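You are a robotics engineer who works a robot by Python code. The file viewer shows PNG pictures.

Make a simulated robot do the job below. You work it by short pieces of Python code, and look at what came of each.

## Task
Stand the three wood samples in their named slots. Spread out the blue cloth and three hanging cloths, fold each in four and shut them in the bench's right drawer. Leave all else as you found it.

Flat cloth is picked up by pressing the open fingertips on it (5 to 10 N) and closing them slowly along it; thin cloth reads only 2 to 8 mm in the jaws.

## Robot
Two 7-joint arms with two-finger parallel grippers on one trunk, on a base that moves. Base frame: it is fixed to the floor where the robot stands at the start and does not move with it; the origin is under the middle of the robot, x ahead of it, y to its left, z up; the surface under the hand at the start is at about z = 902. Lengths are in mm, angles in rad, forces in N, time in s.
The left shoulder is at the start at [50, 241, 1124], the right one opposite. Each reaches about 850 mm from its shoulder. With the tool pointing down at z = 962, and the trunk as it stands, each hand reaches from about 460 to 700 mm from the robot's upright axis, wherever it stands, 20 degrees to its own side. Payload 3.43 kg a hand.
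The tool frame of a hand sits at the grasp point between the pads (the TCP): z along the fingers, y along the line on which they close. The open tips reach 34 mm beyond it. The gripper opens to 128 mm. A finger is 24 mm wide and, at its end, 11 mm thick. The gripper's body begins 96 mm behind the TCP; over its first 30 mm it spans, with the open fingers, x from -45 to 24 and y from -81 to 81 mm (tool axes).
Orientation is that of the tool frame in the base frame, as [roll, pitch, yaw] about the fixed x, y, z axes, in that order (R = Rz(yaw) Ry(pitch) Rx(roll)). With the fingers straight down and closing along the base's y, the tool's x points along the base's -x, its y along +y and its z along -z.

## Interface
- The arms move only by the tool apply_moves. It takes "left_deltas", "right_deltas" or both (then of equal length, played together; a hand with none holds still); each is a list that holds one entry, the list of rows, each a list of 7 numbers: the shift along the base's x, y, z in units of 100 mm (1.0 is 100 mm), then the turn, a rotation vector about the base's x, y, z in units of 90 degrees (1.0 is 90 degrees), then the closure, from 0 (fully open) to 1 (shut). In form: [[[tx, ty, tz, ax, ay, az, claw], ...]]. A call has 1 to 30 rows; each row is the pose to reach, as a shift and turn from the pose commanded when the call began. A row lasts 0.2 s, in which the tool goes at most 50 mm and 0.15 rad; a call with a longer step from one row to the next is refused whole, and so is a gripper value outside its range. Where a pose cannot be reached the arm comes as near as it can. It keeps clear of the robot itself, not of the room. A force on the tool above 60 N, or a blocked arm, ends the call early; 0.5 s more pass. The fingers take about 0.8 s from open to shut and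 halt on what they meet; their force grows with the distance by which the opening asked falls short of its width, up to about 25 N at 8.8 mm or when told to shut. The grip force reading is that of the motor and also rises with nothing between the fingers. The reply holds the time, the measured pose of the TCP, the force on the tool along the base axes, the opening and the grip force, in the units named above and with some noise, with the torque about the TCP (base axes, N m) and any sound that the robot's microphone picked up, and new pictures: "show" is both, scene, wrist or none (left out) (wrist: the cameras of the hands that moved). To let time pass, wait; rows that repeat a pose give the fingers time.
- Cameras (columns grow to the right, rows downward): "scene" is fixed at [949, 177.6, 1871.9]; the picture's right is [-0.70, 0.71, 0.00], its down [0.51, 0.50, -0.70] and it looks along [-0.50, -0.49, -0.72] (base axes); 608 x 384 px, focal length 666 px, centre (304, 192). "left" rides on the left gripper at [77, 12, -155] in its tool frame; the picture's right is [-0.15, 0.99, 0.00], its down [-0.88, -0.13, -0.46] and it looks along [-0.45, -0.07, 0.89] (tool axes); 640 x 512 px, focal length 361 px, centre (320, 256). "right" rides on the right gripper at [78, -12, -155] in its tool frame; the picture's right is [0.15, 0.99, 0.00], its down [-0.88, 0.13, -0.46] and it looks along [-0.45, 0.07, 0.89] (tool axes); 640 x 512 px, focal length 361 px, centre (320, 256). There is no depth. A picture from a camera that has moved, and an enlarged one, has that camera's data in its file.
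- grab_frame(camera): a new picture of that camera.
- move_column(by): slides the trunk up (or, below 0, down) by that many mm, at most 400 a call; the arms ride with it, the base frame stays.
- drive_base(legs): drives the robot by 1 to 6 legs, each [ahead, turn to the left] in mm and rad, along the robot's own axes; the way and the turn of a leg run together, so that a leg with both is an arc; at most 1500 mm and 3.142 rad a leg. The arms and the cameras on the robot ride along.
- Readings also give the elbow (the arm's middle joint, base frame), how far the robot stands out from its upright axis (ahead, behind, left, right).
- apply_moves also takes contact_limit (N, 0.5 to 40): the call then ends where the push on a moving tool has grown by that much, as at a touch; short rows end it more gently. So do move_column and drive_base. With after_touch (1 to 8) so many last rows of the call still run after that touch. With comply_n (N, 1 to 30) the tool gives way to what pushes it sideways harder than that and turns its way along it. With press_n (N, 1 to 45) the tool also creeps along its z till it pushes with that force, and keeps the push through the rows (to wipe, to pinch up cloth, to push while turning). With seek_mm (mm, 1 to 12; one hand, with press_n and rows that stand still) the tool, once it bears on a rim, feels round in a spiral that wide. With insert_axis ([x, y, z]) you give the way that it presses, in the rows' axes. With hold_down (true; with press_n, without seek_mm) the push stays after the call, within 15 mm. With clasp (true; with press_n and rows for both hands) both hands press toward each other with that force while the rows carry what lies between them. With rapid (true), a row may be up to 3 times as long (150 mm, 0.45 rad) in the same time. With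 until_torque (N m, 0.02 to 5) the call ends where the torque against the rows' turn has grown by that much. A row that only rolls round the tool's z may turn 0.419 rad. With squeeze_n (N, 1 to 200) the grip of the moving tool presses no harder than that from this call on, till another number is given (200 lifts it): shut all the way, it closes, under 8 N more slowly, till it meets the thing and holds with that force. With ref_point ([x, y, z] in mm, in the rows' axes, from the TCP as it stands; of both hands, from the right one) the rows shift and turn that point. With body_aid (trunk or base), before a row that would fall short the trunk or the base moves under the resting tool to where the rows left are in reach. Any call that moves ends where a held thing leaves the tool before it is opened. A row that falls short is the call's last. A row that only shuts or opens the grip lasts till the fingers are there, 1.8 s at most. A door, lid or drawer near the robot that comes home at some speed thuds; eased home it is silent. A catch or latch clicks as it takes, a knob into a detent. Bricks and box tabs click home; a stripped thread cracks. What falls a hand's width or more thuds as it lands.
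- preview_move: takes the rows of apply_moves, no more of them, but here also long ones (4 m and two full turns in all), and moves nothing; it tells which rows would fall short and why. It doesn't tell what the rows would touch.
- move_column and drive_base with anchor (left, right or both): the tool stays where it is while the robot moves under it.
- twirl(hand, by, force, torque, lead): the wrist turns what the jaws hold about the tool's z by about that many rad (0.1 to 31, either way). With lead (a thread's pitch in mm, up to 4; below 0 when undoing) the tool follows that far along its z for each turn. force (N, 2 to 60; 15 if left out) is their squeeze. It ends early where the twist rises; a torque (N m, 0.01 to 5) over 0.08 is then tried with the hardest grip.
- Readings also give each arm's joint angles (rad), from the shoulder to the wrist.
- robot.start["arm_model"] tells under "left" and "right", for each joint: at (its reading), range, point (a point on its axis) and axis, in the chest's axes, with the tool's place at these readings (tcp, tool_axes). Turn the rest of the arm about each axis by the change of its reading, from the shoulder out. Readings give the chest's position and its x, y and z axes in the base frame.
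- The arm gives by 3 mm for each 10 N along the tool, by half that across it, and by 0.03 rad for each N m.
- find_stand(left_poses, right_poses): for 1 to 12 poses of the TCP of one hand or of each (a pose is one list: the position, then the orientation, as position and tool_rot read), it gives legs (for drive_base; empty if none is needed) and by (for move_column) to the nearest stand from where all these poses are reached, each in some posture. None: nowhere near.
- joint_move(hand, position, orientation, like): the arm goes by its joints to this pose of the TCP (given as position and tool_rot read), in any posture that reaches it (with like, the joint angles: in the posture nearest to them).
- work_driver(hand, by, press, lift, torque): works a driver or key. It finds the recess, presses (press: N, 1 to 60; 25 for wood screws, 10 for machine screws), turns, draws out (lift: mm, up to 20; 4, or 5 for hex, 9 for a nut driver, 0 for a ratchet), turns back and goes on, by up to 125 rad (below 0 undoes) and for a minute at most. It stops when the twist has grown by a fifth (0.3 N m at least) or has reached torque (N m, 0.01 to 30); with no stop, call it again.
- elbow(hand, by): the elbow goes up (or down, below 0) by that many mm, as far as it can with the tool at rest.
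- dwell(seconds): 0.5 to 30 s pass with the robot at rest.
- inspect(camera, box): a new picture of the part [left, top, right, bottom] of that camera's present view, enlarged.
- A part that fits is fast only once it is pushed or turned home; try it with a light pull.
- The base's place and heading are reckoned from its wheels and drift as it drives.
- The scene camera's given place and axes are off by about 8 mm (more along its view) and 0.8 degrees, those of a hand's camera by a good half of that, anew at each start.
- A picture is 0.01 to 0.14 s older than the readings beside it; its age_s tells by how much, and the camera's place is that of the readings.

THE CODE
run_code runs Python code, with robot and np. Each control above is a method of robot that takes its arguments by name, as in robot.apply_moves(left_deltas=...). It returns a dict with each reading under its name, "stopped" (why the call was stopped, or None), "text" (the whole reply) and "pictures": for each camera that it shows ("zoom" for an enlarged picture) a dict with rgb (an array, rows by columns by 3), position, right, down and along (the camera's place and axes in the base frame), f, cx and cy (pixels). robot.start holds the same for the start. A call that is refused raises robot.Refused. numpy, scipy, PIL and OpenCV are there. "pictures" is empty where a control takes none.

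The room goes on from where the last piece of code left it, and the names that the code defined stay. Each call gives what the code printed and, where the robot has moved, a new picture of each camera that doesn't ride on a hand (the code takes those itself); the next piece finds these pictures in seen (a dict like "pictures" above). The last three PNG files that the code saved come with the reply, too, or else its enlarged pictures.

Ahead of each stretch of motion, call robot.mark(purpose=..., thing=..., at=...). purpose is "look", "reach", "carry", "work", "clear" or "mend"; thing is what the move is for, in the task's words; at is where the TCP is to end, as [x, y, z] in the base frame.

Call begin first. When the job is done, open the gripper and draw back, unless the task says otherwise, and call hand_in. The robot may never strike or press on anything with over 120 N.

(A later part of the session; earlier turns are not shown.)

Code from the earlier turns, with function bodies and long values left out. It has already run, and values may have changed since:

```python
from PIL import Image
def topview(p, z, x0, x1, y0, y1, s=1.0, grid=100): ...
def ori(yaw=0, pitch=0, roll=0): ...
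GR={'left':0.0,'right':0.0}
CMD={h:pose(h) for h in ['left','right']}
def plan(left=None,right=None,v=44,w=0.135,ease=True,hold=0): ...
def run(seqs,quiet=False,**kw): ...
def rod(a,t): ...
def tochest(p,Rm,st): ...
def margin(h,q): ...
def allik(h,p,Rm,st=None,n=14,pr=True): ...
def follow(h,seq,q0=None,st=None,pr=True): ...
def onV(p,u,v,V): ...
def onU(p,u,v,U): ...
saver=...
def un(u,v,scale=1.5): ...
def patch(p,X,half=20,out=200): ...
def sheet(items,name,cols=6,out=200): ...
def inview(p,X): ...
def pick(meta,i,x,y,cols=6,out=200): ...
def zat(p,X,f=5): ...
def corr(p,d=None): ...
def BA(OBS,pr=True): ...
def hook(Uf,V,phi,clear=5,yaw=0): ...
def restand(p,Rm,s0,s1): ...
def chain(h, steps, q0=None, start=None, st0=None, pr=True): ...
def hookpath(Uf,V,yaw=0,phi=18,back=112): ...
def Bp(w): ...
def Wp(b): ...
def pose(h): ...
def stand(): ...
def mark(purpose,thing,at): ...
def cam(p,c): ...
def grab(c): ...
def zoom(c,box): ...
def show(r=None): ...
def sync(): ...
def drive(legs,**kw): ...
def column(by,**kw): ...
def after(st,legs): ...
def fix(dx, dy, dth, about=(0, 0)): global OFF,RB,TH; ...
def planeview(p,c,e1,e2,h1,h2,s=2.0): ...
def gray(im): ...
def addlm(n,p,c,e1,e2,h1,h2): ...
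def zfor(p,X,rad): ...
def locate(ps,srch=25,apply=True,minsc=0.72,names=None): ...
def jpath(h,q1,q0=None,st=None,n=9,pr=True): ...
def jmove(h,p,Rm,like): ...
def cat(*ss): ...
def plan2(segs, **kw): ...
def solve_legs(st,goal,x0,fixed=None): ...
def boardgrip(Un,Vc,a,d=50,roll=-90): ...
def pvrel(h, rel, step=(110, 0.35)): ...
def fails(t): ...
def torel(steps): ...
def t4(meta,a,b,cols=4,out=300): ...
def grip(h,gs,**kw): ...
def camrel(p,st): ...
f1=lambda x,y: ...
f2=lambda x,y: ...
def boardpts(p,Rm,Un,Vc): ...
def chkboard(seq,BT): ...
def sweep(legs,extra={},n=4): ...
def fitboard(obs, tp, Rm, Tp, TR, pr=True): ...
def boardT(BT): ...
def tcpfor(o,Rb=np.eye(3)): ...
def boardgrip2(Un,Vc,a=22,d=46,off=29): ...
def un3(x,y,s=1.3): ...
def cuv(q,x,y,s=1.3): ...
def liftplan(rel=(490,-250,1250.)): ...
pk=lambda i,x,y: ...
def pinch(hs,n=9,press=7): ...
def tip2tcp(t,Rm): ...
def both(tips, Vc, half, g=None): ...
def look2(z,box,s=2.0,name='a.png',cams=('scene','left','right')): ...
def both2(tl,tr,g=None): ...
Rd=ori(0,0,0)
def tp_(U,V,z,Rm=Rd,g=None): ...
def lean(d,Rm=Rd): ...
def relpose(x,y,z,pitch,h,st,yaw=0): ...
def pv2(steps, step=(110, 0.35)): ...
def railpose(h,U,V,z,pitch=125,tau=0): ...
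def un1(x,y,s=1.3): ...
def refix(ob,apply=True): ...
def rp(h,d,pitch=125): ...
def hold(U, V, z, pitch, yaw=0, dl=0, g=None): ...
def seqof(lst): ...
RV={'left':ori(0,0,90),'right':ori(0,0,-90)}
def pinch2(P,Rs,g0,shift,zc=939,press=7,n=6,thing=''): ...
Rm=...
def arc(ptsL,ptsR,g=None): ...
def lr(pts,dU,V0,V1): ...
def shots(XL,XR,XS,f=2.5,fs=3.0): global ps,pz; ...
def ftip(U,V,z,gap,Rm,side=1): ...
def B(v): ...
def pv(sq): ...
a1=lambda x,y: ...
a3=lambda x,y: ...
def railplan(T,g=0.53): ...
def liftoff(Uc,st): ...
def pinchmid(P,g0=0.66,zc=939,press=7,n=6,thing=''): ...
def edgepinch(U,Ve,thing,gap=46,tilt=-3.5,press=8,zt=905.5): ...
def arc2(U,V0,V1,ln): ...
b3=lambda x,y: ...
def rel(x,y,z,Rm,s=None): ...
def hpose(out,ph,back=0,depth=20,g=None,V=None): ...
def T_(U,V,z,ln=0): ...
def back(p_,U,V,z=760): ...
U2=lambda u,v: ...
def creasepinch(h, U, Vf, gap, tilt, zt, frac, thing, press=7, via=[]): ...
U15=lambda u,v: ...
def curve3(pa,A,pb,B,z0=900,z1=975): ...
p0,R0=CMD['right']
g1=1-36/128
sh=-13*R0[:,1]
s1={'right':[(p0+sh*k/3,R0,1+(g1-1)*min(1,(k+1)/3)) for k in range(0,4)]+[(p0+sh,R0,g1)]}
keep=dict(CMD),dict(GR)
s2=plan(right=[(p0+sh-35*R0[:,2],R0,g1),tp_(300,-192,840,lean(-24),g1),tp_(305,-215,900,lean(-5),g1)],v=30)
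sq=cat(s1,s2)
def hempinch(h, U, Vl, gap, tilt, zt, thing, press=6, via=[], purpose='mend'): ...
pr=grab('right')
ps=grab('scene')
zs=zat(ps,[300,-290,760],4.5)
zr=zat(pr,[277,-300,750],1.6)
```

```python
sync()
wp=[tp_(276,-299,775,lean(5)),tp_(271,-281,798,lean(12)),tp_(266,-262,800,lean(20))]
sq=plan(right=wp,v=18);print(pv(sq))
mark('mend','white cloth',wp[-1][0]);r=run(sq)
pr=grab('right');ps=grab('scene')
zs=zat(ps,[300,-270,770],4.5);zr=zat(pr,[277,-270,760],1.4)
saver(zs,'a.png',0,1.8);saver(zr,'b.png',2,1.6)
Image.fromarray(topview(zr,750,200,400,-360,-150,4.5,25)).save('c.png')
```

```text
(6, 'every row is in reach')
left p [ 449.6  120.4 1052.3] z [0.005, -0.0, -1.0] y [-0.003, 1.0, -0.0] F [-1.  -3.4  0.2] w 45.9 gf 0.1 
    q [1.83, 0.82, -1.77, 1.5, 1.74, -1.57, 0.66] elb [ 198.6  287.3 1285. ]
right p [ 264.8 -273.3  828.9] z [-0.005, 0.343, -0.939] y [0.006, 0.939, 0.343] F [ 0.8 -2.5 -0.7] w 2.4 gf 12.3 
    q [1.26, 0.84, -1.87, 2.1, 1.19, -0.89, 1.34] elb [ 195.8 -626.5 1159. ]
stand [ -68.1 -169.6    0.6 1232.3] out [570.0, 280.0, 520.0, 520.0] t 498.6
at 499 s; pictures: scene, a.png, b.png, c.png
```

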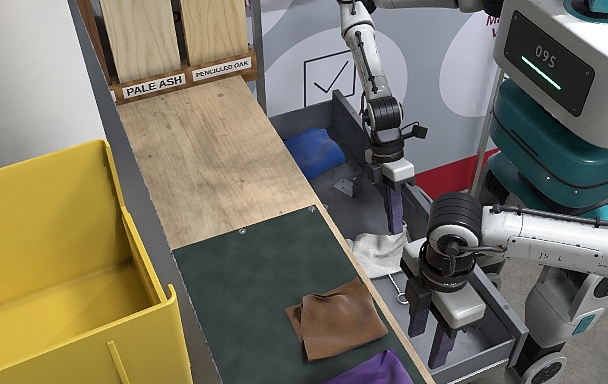

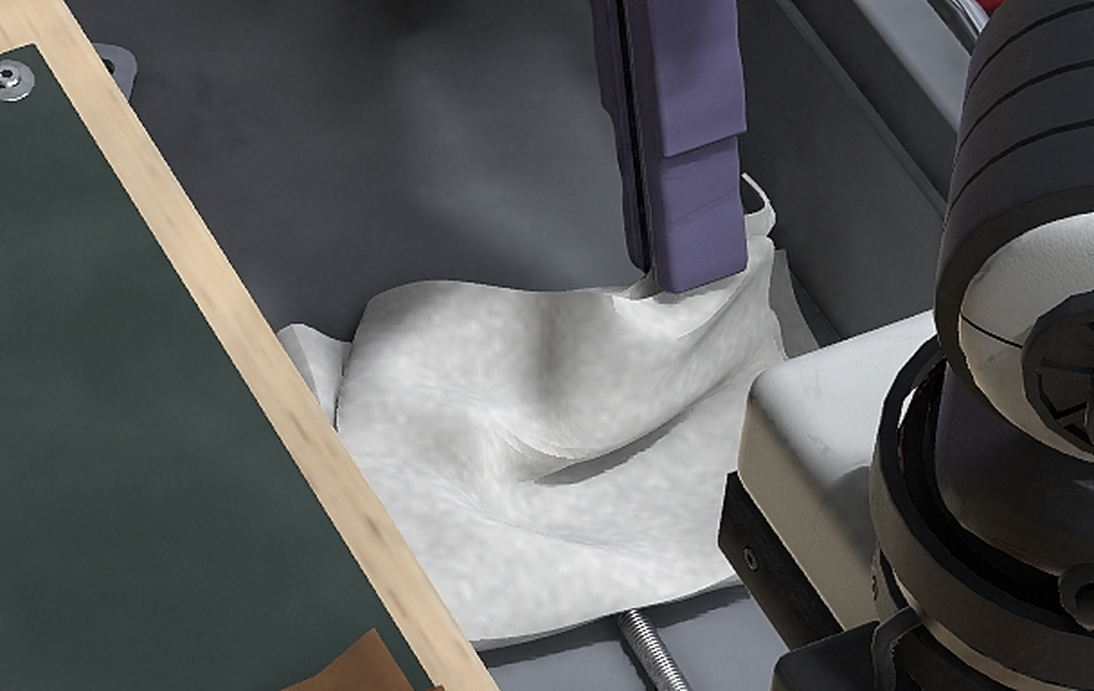

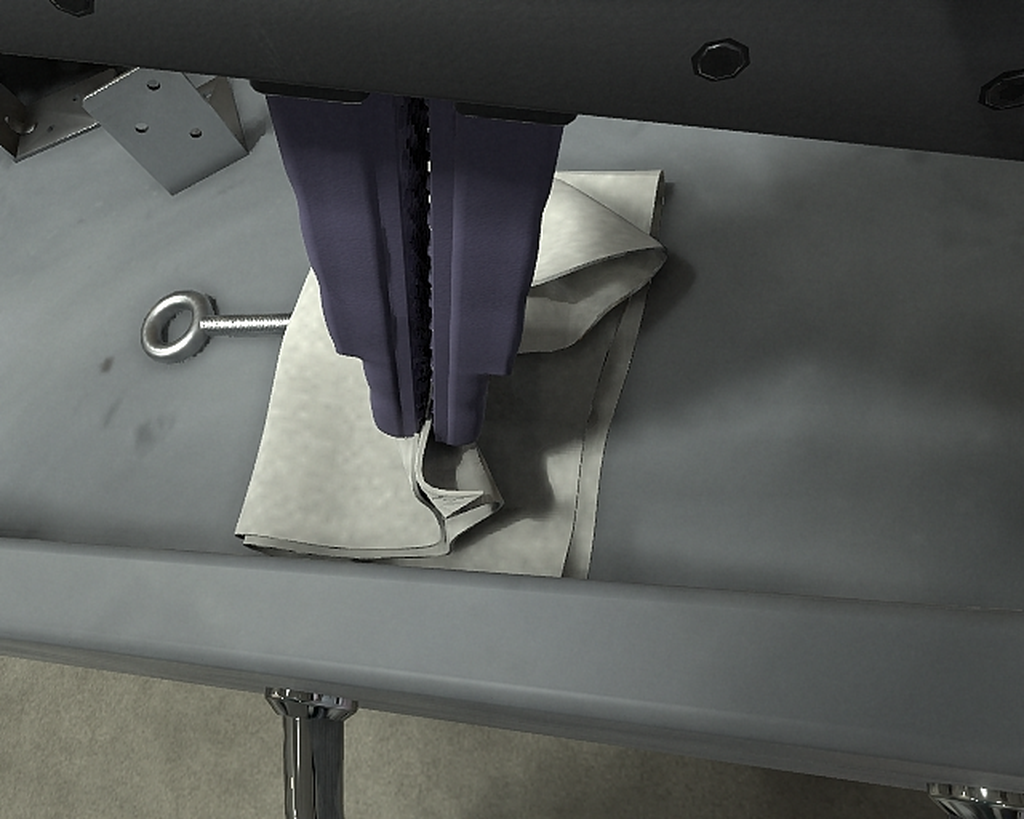

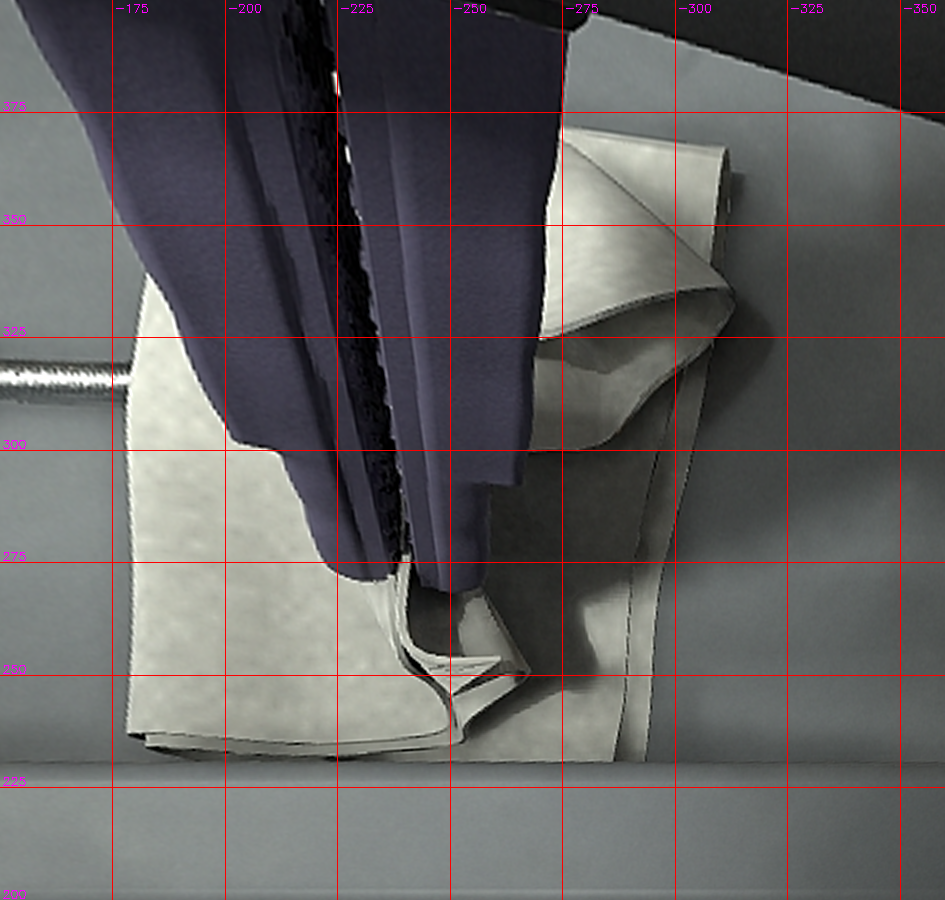

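```python
wp=[tp_(268,-272,782,lean(28)),tp_(271,-283,760,lean(36))]
sq=plan(right=wp,v=16);print(pv(sq))
mark('mend','white cloth',wp[-1][0]);r=run(sq,quiet=True)
pr=grab('right');ps=grab('scene')
zs=zat(ps,[300,-270,770],4.5);zr=zat(pr,[277,-270,760],1.4)
saver(zs,'a.png',0,1.8);saver(zr,'b.png',2,1.6)
Image.fromarray(topview(zr,750,200,400,-360,-150,4.5,25)).save('c.png');show(r)
```

```text
(5, 'every row is in reach')
left p [ 449.4  120.3 1052.5] z [0.005, -0.0, -1.0] y [-0.003, 1.0, -0.0] F [-1.5 -3.2  0.6] w 45.9 gf 0.1 
    q [1.83, 0.82, -1.77, 1.5, 1.74, -1.57, 0.66] elb [ 198.6  287.3 1285. ]
right p [ 270.1 -302.   784.9] z [-0.008, 0.59, -0.807] y [0.004, 0.807, 0.59] F [-2.4 -2.8  1.1] w 2.4 gf 12.7 
    q [1.11, 1.0, -1.91, 1.91, 1.6, -0.5, 0.69] elb [ 150.2 -657.8 1144. ]
stand [ -68.1 -169.6    0.6 1232.2] out [570.0, 280.0, 520.0, 560.0] t 500.1
at 500 s; pictures: scene, a.png, b.png, c.png
```

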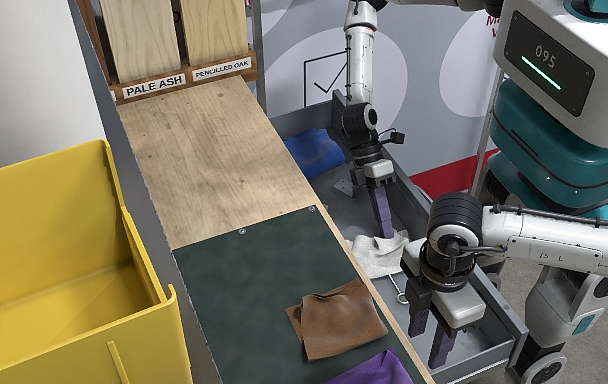

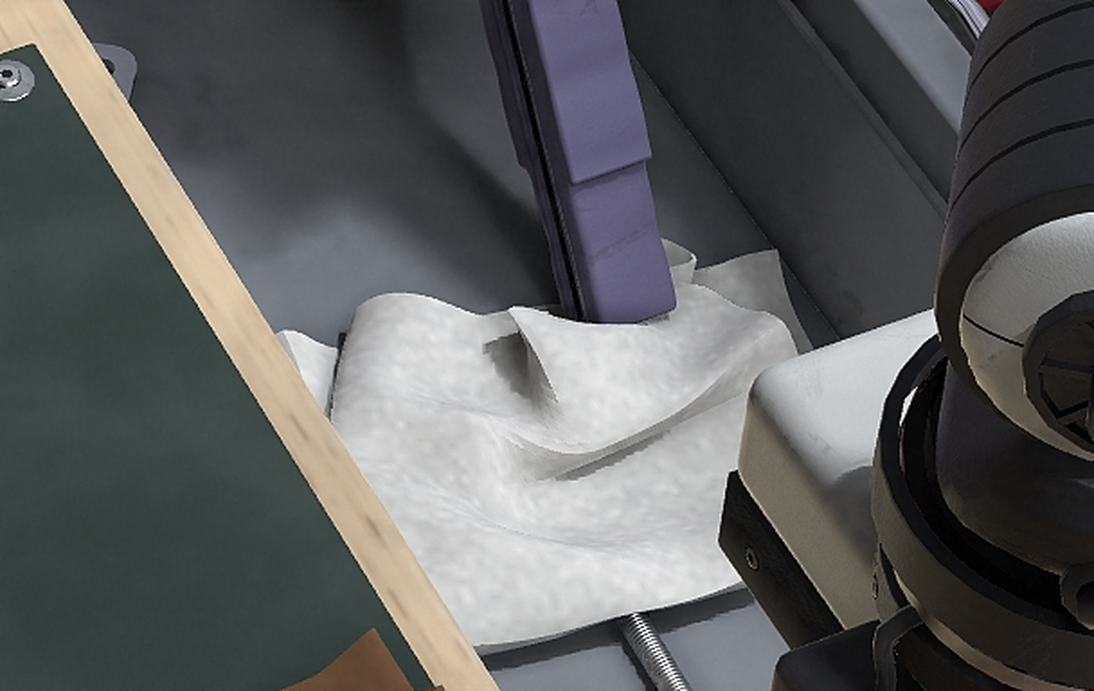

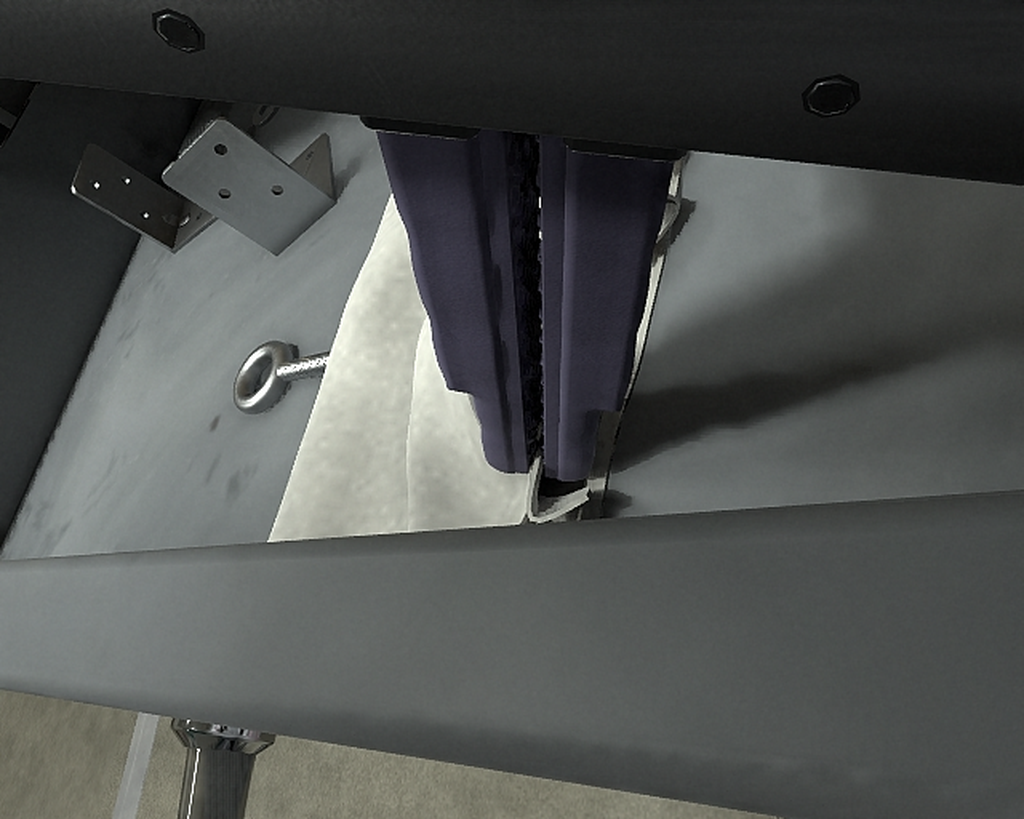

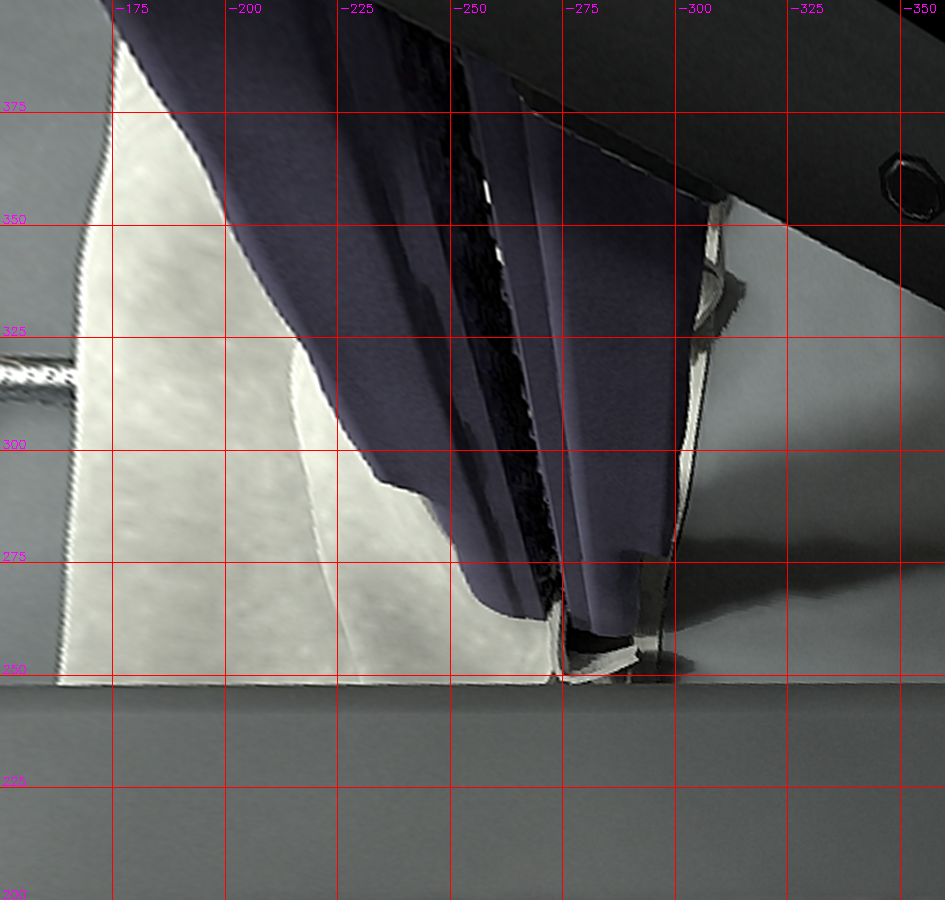

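```python
p0,R0=CMD['right'];g1=1-32/128
sh=np.array([0,-6,8.])
mark('clear','white cloth',tip2tcp([295,-335,865],lean(5)))
s1={'right':[(p0+sh*k/3,R0,1+(g1-1)*min(1,(k+1)/3)) for k in range(0,4)]+[(p0+sh,R0,g1)]}
keep=dict(CMD),dict(GR);CMD['right']=(p0+sh,R0);GR['right']=g1
s2=plan(right=[(p0+sh+[0,-28,20],R0,g1),tp_(283,-335,825,lean(20),g1),tp_(295,-335,865,lean(5),g1)],v=30)
CMD.update(keep[0]);GR.update(keep[1])
sq=cat(s1,s2);print(pv(sq))
r=run(sq)
pr=grab('right');ps=grab('scene')
zs=zat(ps,[300,-270,770],4.5);zr=zat(pr,[290,-255,750],1.7)
saver(zs,'a.png',0,1.8);saver(zr,'b.png',2,1.6)
Image.fromarray(topview(zr,750,200,400,-360,-150,4.5,25)).save('c.png')
```

```text
(12, 'every row is in reach')
left p [ 449.7  120.4 1052.2] z [0.005, -0.0, -1.0] y [-0.003, 1.0, -0.0] F [-1.2 -4.3 -1. ] w 45.9 gf 0.0 
    q [1.83, 0.82, -1.77, 1.5, 1.74, -1.57, 0.66] elb [ 198.6  287.3 1285. ]
right p [ 293.4 -337.1  896.2] z [0.004, 0.085, -0.996] y [0.011, 0.996, 0.085] F [ 0.3 -1.4 -0.5] w 32.3 gf 0.1 
    q [1.51, 0.87, -1.86, 2.14, 1.37, -1.23, 1.32] elb [ 201.6 -632.8 1213. ]
stand [ -68.1 -169.6    0.6 1231.9] out [570.0, 280.0, 520.0, 530.0] t 503.3
at 503 s; pictures: scene, a.png, b.png, c.png
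```

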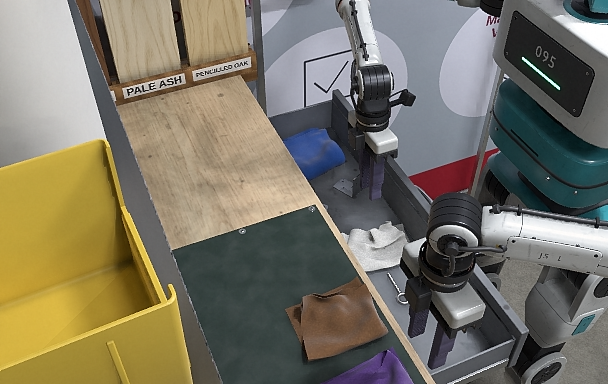

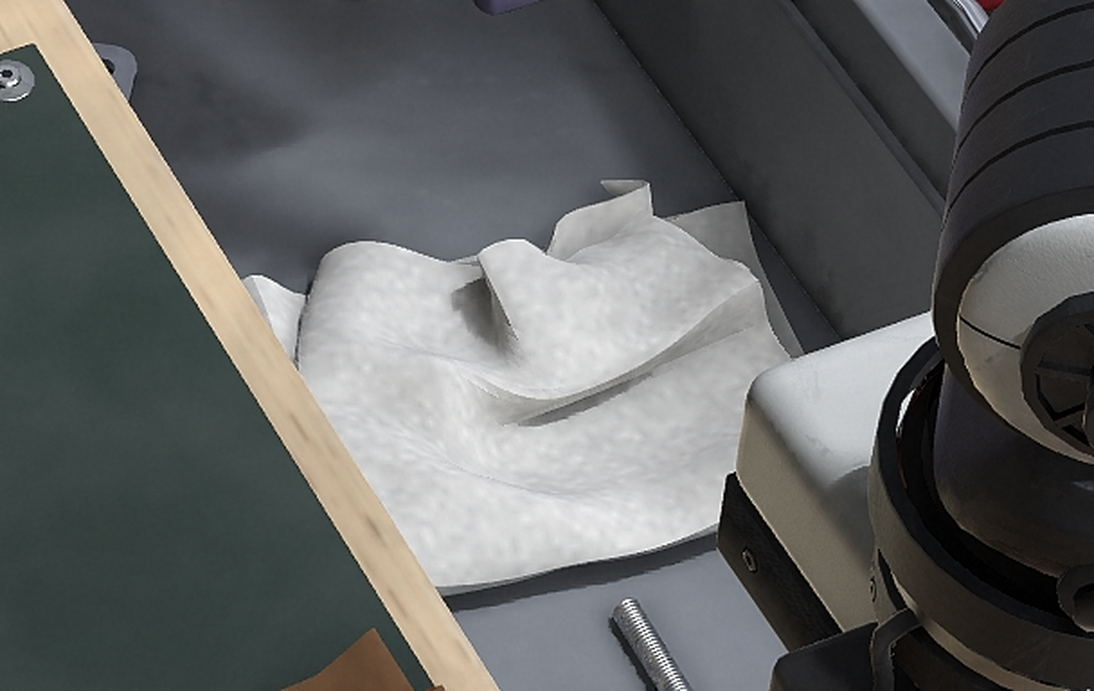

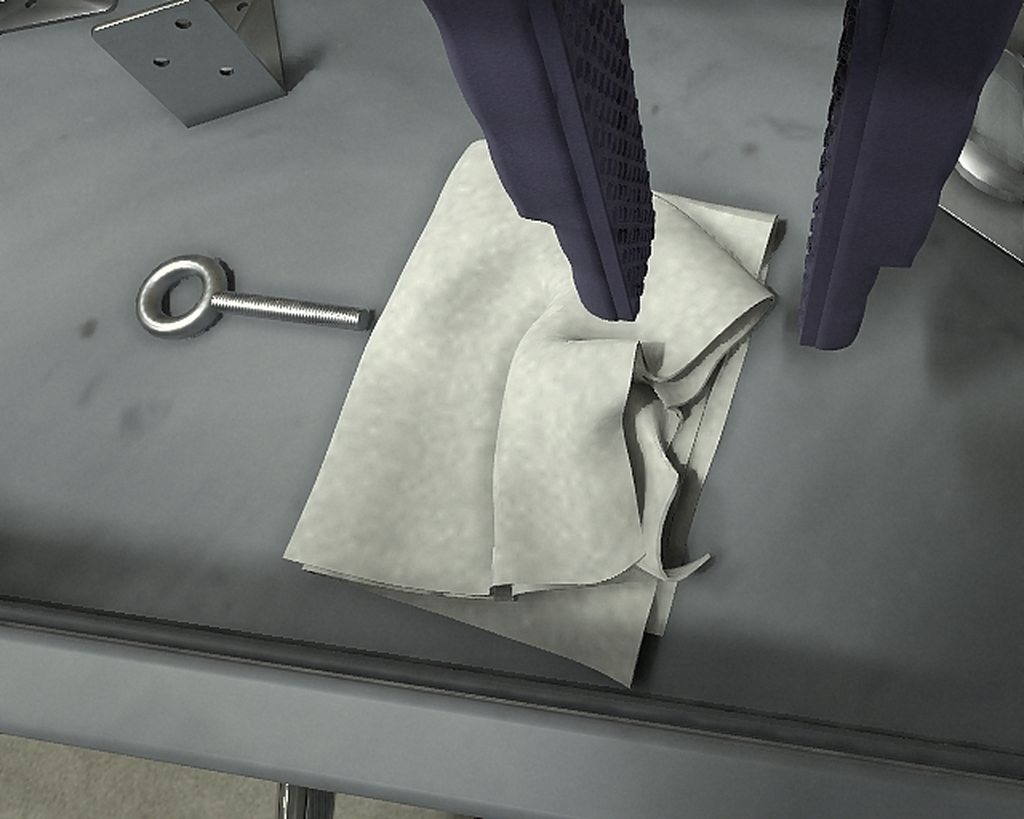

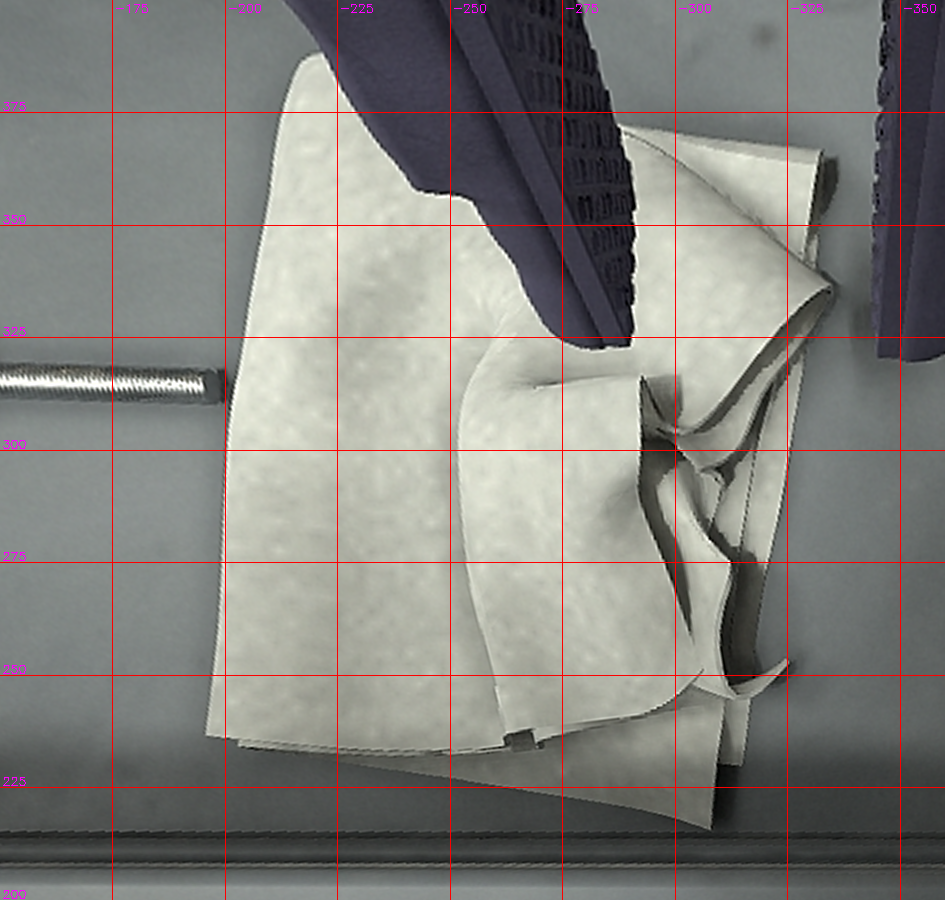

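```python
print(np.round(RV,2),np.round(ori(0,0,-90),2))
Rm=ori(0,0,-90);ga=1-48/128;gb=1-104/128
mark('mend','white cloth',tip2tcp([295,-298,752],Rm))
sq=plan(right=[tp_(295,-312,835,ori(0,0,-55),ga),tp_(295,-298,795,Rm,ga),tp_(295,-298,758,Rm,ga)],v=30,w=0.14)
print(pv(sq))
if 'every' in pv(sq)[1]:
    r=run(sq)
    pr=grab('right');ps=grab('scene')
    zs=zat(ps,[300,-280,770],4.5);zr=zat(pr,[295,-290,750],1.5)
    saver(zs,'a.png',0,1.8);saver(zr,'b.png',3,1.5)
```

```text
Traceback (most recent call last):
  File "code222", line 2, in <module>
    print(np.round(RV,2),np.round(ori(0,0,-90),2))
          ~~~~~~~~^^^^^^
TypeError: unsupported operand type(s) for *: 'dict' and 'float'
at 503 s; pictures: none, as the robot has not moved
```

```python
print({k:np.round(v,2).tolist() for k,v in RV.items()},np.round(ori(0,0,-90),2).tolist())
Rm=ori(0,0,-90);ga=1-48/128;gb=1-104/128
sq=plan(right=[tp_(295,-312,835,ori(0,0,-55),ga),tp_(295,-298,795,Rm,ga),tp_(295,-298,760,Rm,ga)],v=30,w=0.14)
print(pv(sq))
if 'every' in pv(sq)[1]:
    mark('mend','white cloth',tip2tcp([295,-298,752],Rm))
    r=run(sq)
    pr=grab('right');ps=grab('scene')
    zs=zat(ps,[300,-280,770],4.5);zr=zat(pr,[295,-290,750],1.5)
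    saver(zs,'a.png',0,1.8);saver(zr,'b.png',3,1.5)
```

```text
{'left': [[-0.0, 1.0, 0.0], [1.0, 0.0, 0.0], [0.0, 0.0, -1.0]], 'right': [[-0.0, -1.0, 0.0], [-1.0, 0.0, 0.0], [0.0, 0.0, -1.0]]} [[-0.0, -1.0, 0.0], [-1.0, 0.0, 0.0], [0.0, 0.0, -1.0]]
(14, 'every row is in reach')
left p [ 449.7  120.3 1052.3] z [0.005, -0.0, -1.0] y [-0.003, 1.0, -0.0] F [-1.8 -2.  -1.1] w 45.9 gf 0.1 
    q [1.83, 0.82, -1.77, 1.5, 1.74, -1.57, 0.66] elb [ 198.6  287.3 1285. ]
right p [ 294.5 -297.2  791.5] z [-0.002, -0.004, -1.0] y [-1.0, 0.008, 0.002] F [-0.4 -0.9 -1.5] w 47.3 gf 0.1 
    q [1.41, 0.55, -2.08, 1.9, 1.22, -1.07, -0.07] elb [ 256.1 -553.9 1178. ]
stand [ -68.1 -169.6    0.6 1231.1] out [570.0, 280.0, 520.0, 460.0] t 507.1
at 507 s; pictures: scene, a.png, b.png
```

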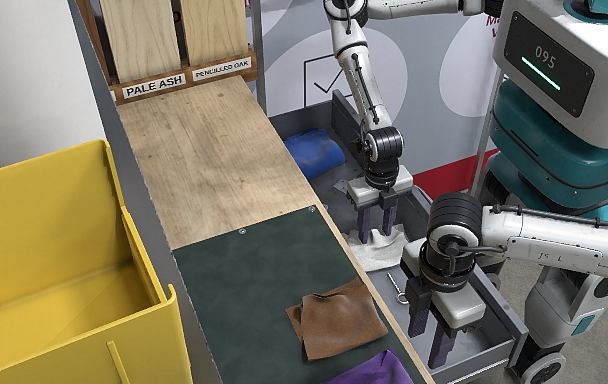

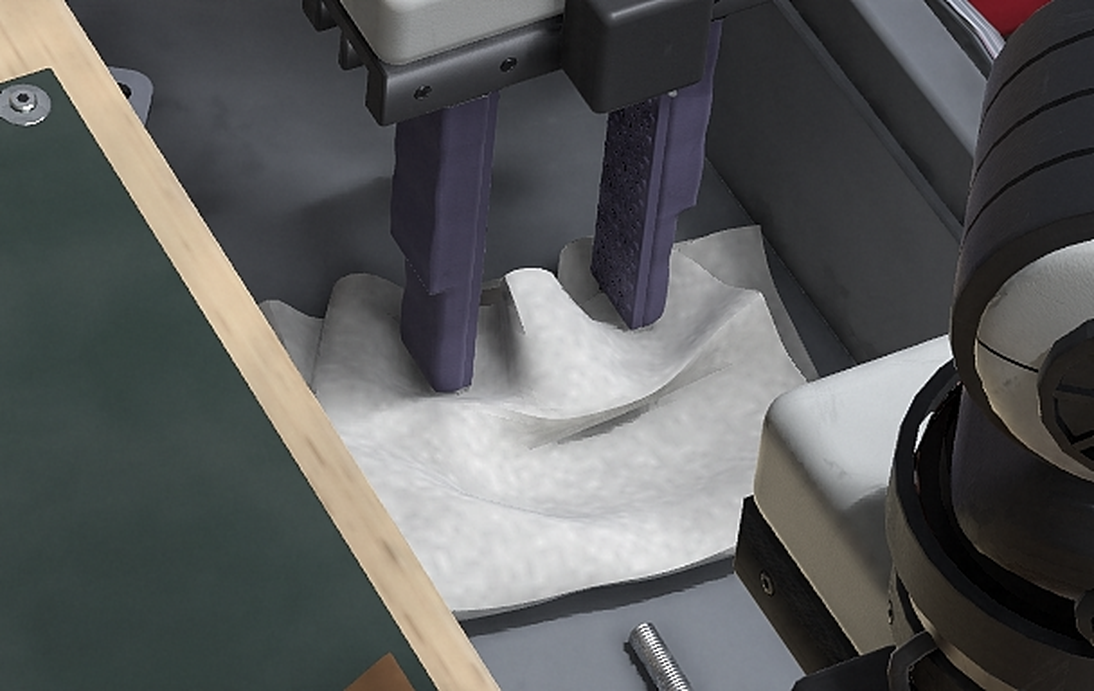

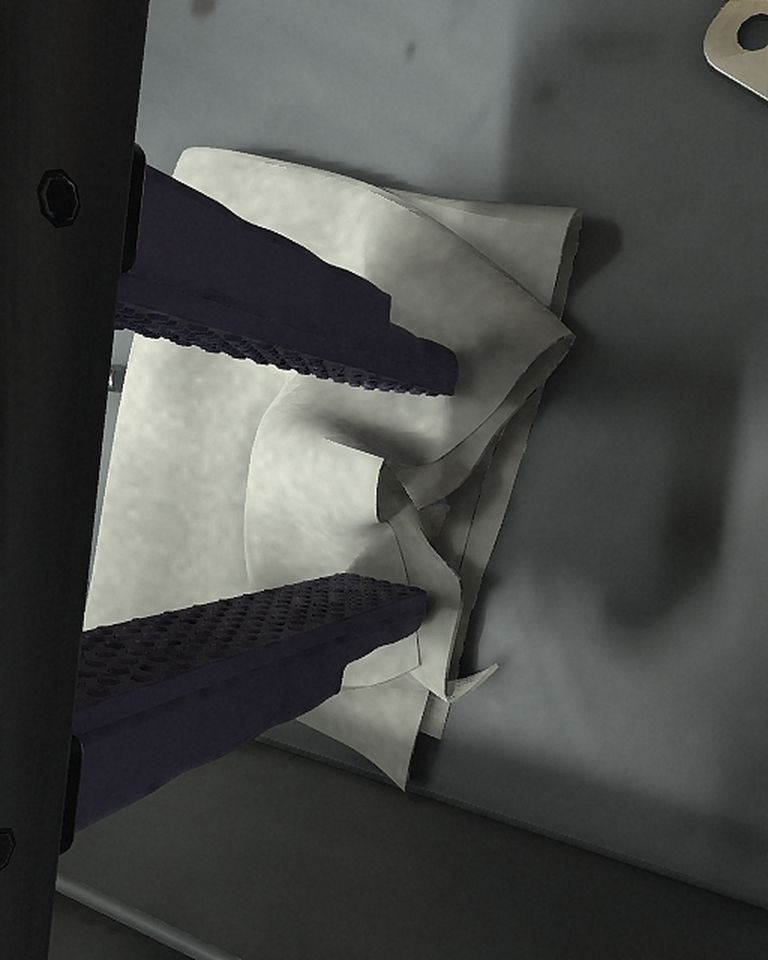

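```python
sync();p0,R0=CMD['right'];n=6
sh=np.array([9,-9,0.])
rows=[(p0,R0,ga)]*3+[(p0+sh*k/n,R0,ga+(gb-ga)*k/n) for k in range(1,n+1)]+[(p0+sh,R0,gb)]
mark('mend','white cloth',p0+sh-[0,0,5])
r=run({'right':rows},press_n=4)
pr=grab('right');ps=grab('scene')
zs=zat(ps,[300,-280,770],4.5);zr=zat(pr,[295,-290,750],1.5)
saver(zs,'a.png',0,1.8);saver(zr,'b.png',3,1.5)
```

```text
left p [ 449.5  120.4 1052.2] z [0.005, -0.0, -1.0] y [-0.003, 1.0, -0.0] F [-1.7 -2.  -1.2] w 45.9 gf 0.2 
    q [1.83, 0.82, -1.77, 1.5, 1.74, -1.57, 0.66] elb [ 198.6  287.3 1285. ]
right p [ 303.1 -305.6  786.4] z [-0.0, 0.0, -1.0] y [-1.0, 0.005, 0.0] F [-1.4  0.9  3.2] w 103.4 gf 0.1 
    q [1.4, 0.57, -2.08, 1.87, 1.22, -1.05, -0.12] elb [ 252.5 -558.5 1177. ]
stand [ -68.1 -169.6    0.6 1231. ] out [570.0, 280.0, 520.0, 460.0] t 509.3
at 509 s; pictures: scene, a.png, b.png
```

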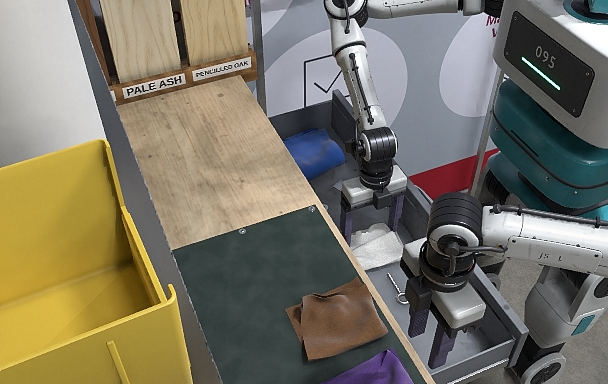

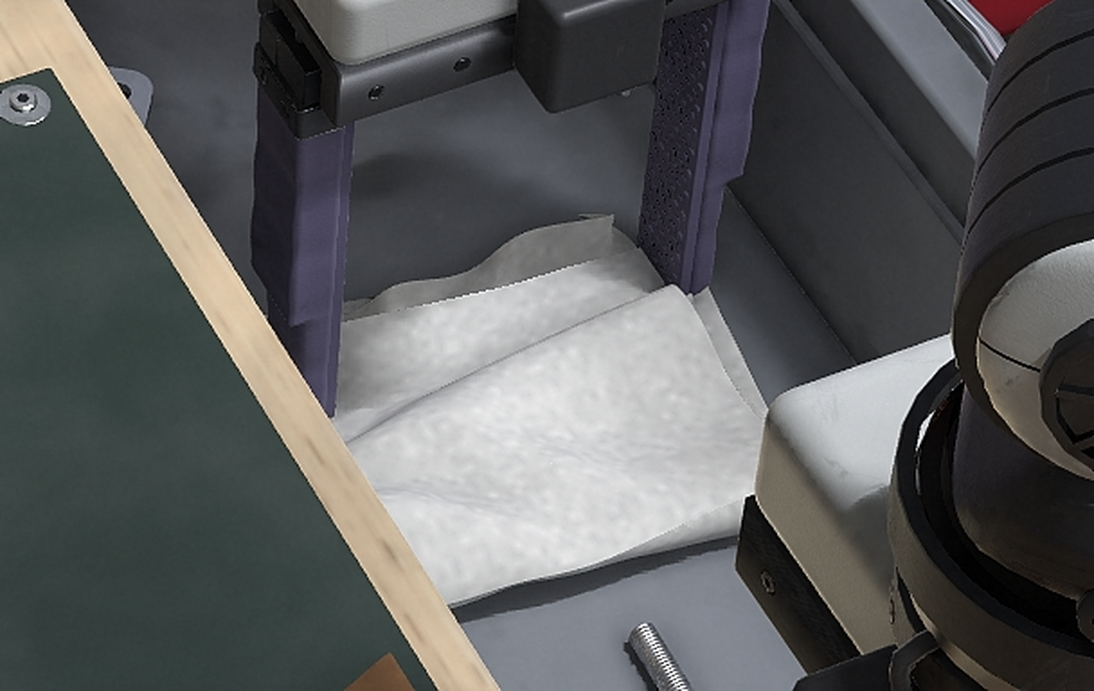

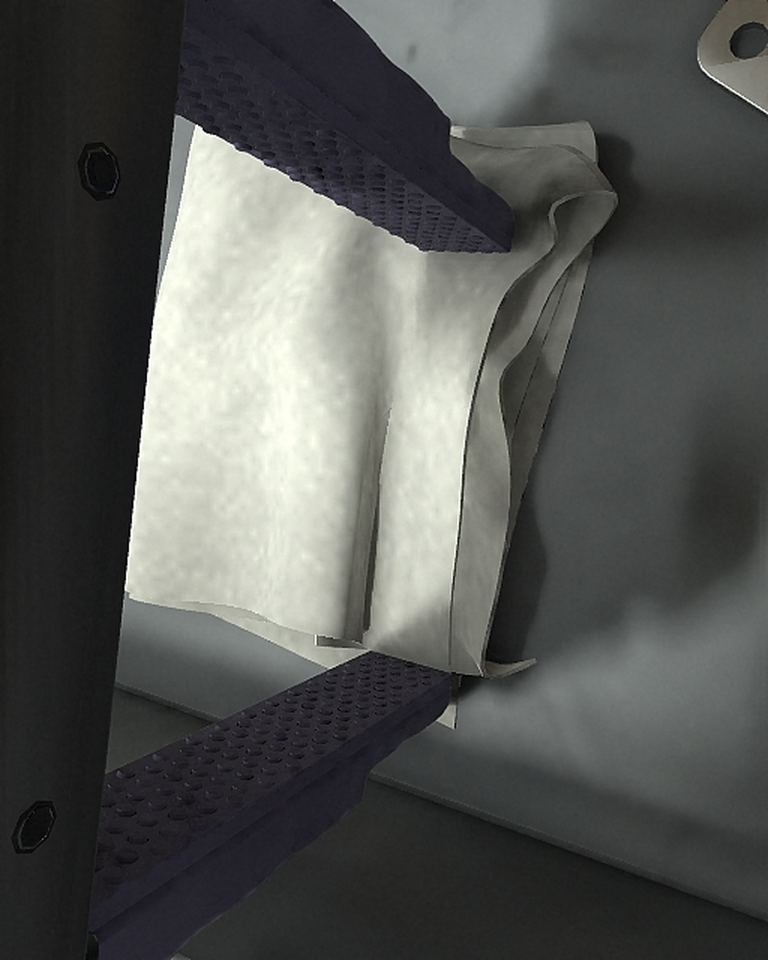

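```python
sync();p0,R0=CMD['right']
wp=[(p0+[0,0,35],R0,gb),tp_(300,-325,850,Rm,gb),tp_(295,-375,900,Rm,0.5)]
mark('clear','white cloth',wp[-1][0])
sq=plan(right=wp,v=32);print(pv(sq));r=run(sq)
pr=grab('right');ps=grab('scene')
zs=zat(ps,[300,-270,770],4.5);zr=zat(pr,[300,-260,750],2)
saver(zs,'a.png',0,1.8);saver(zr,'b.png',3,1.5)
Image.fromarray(topview(zr,752,200,420,-360,-150,4.5,25)).save('c.png')
```

```text
(7, 'every row is in reach')
left p [ 449.6  120.5 1052.2] z [0.005, -0.0, -1.0] y [-0.003, 1.0, -0.0] F [-1.7 -2.7  0.2] w 45.9 gf 0.0 
    q [1.82, 0.82, -1.77, 1.5, 1.74, -1.57, 0.66] elb [ 198.6  287.3 1285. ]
right p [ 294.8 -375.9  932.6] z [-0.002, 0.002, -1.0] y [-1.0, -0.003, 0.002] F [ 0.6 -0.7 -1.9] w 63.6 gf 0.1 
    q [1.73, 0.92, -1.98, 2.18, 1.48, -1.28, -0.31] elb [ 188.6 -643.4 1256. ]
stand [ -68.1 -169.6    0.6 1232.3] out [570.0, 280.0, 520.0, 540.0] t 511.2
at 511 s; pictures: scene, a.png, b.png, c.png
```

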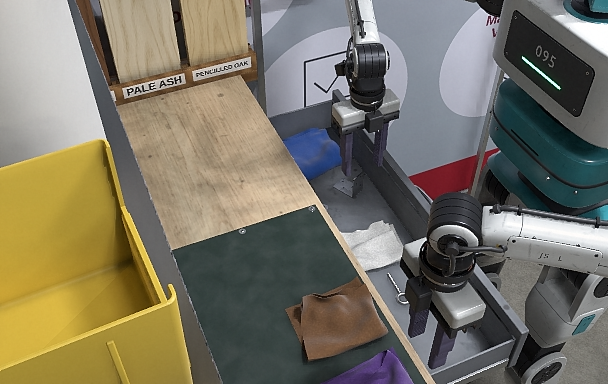

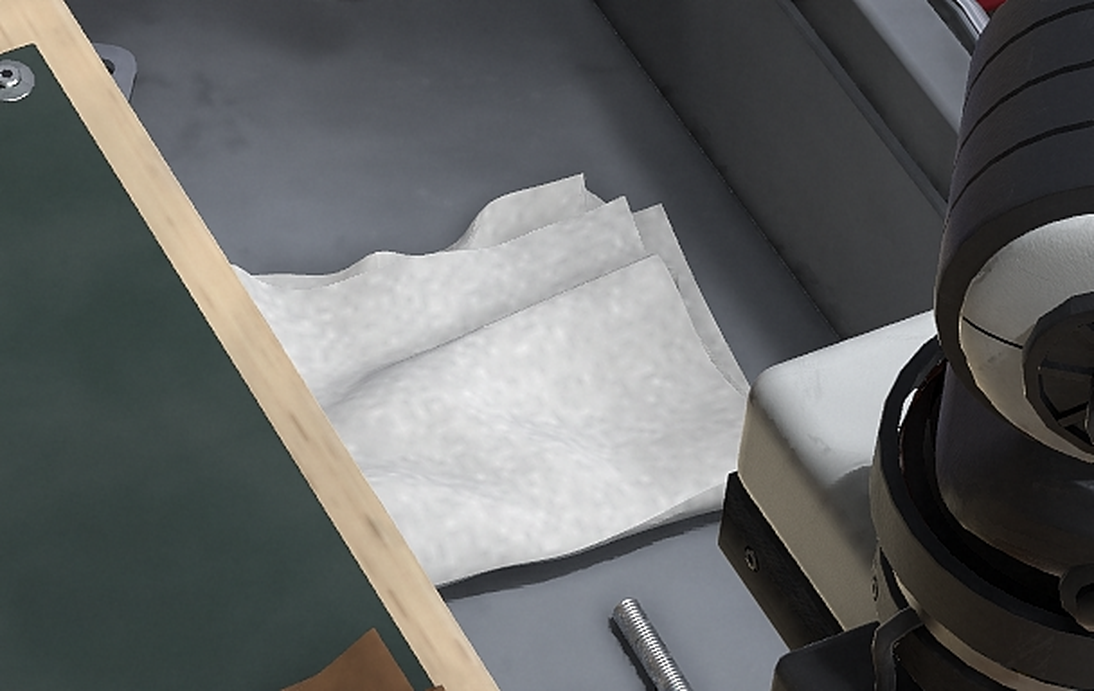

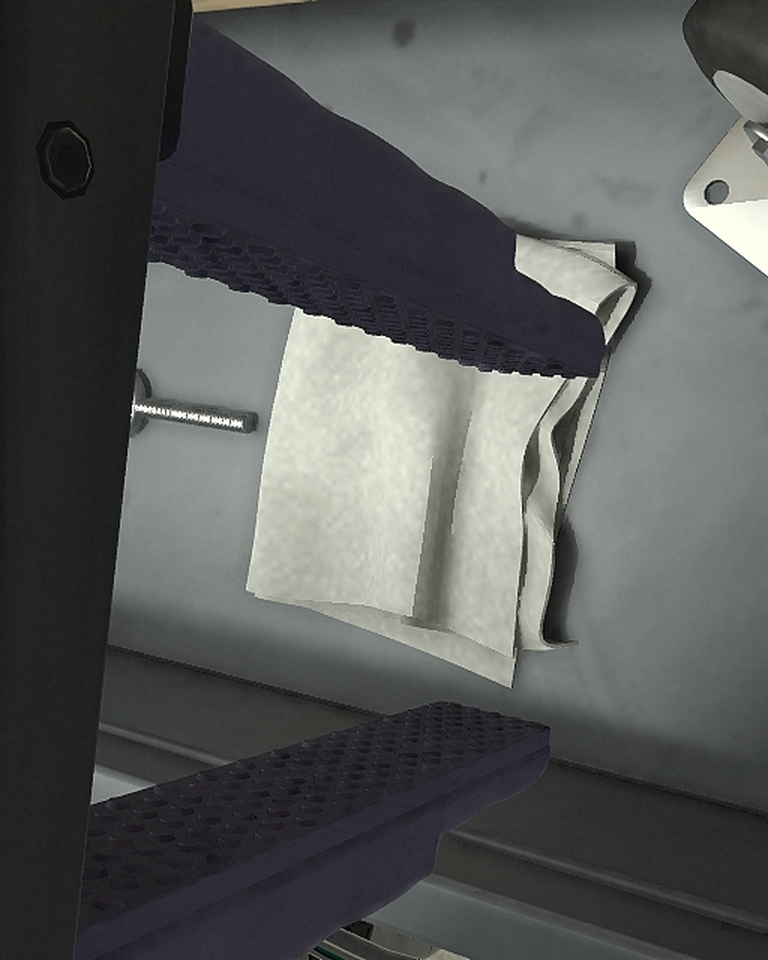

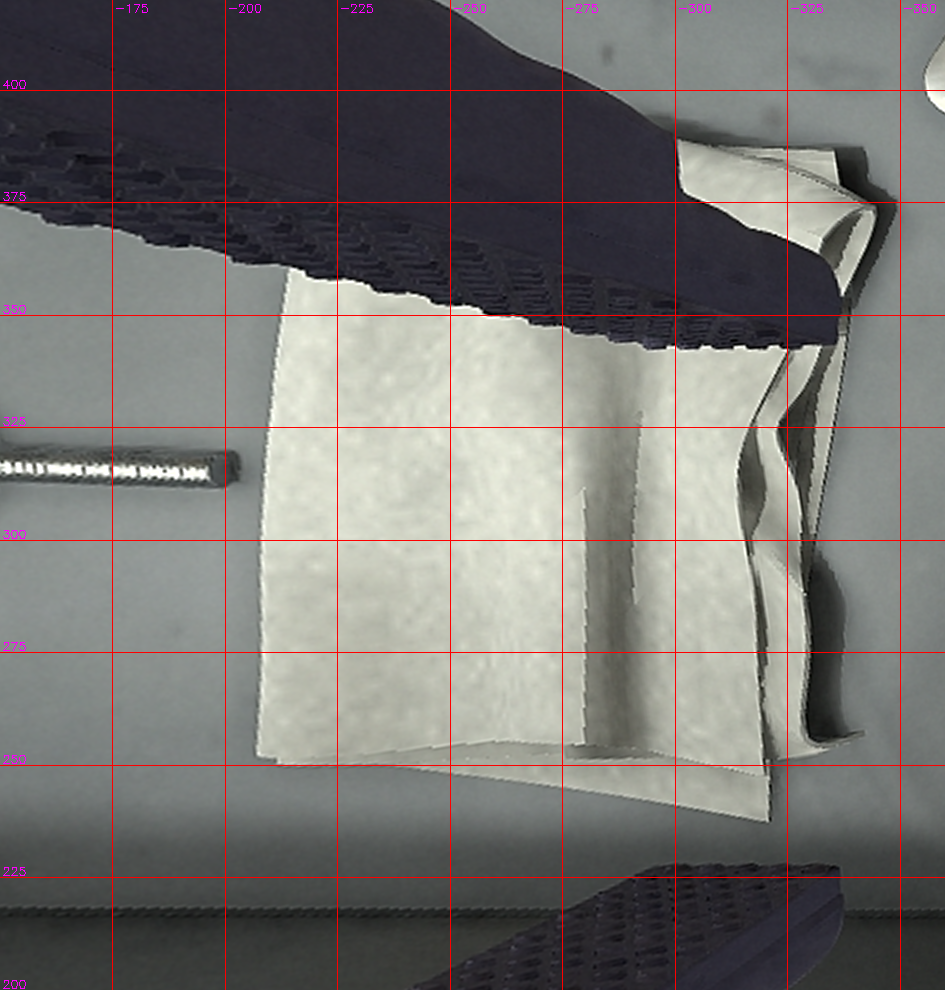

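```python
pl=grab('left');ps=grab('scene')
zs=zat(ps,[515,-45,910],4);zl=zat(pl,[515,-45,910],2.2)
saver(zs,'a.png',0,1.8);saver(zl,'b.png',2,1.6)
Image.fromarray(np.hstack([topview(zs,910,420,620,-140,50,3.5,25),topview(zl,910,420,620,-140,50,3.5,25)])).save('c.png')
```

```text
at 511 s; pictures: a.png, b.png, c.png
```

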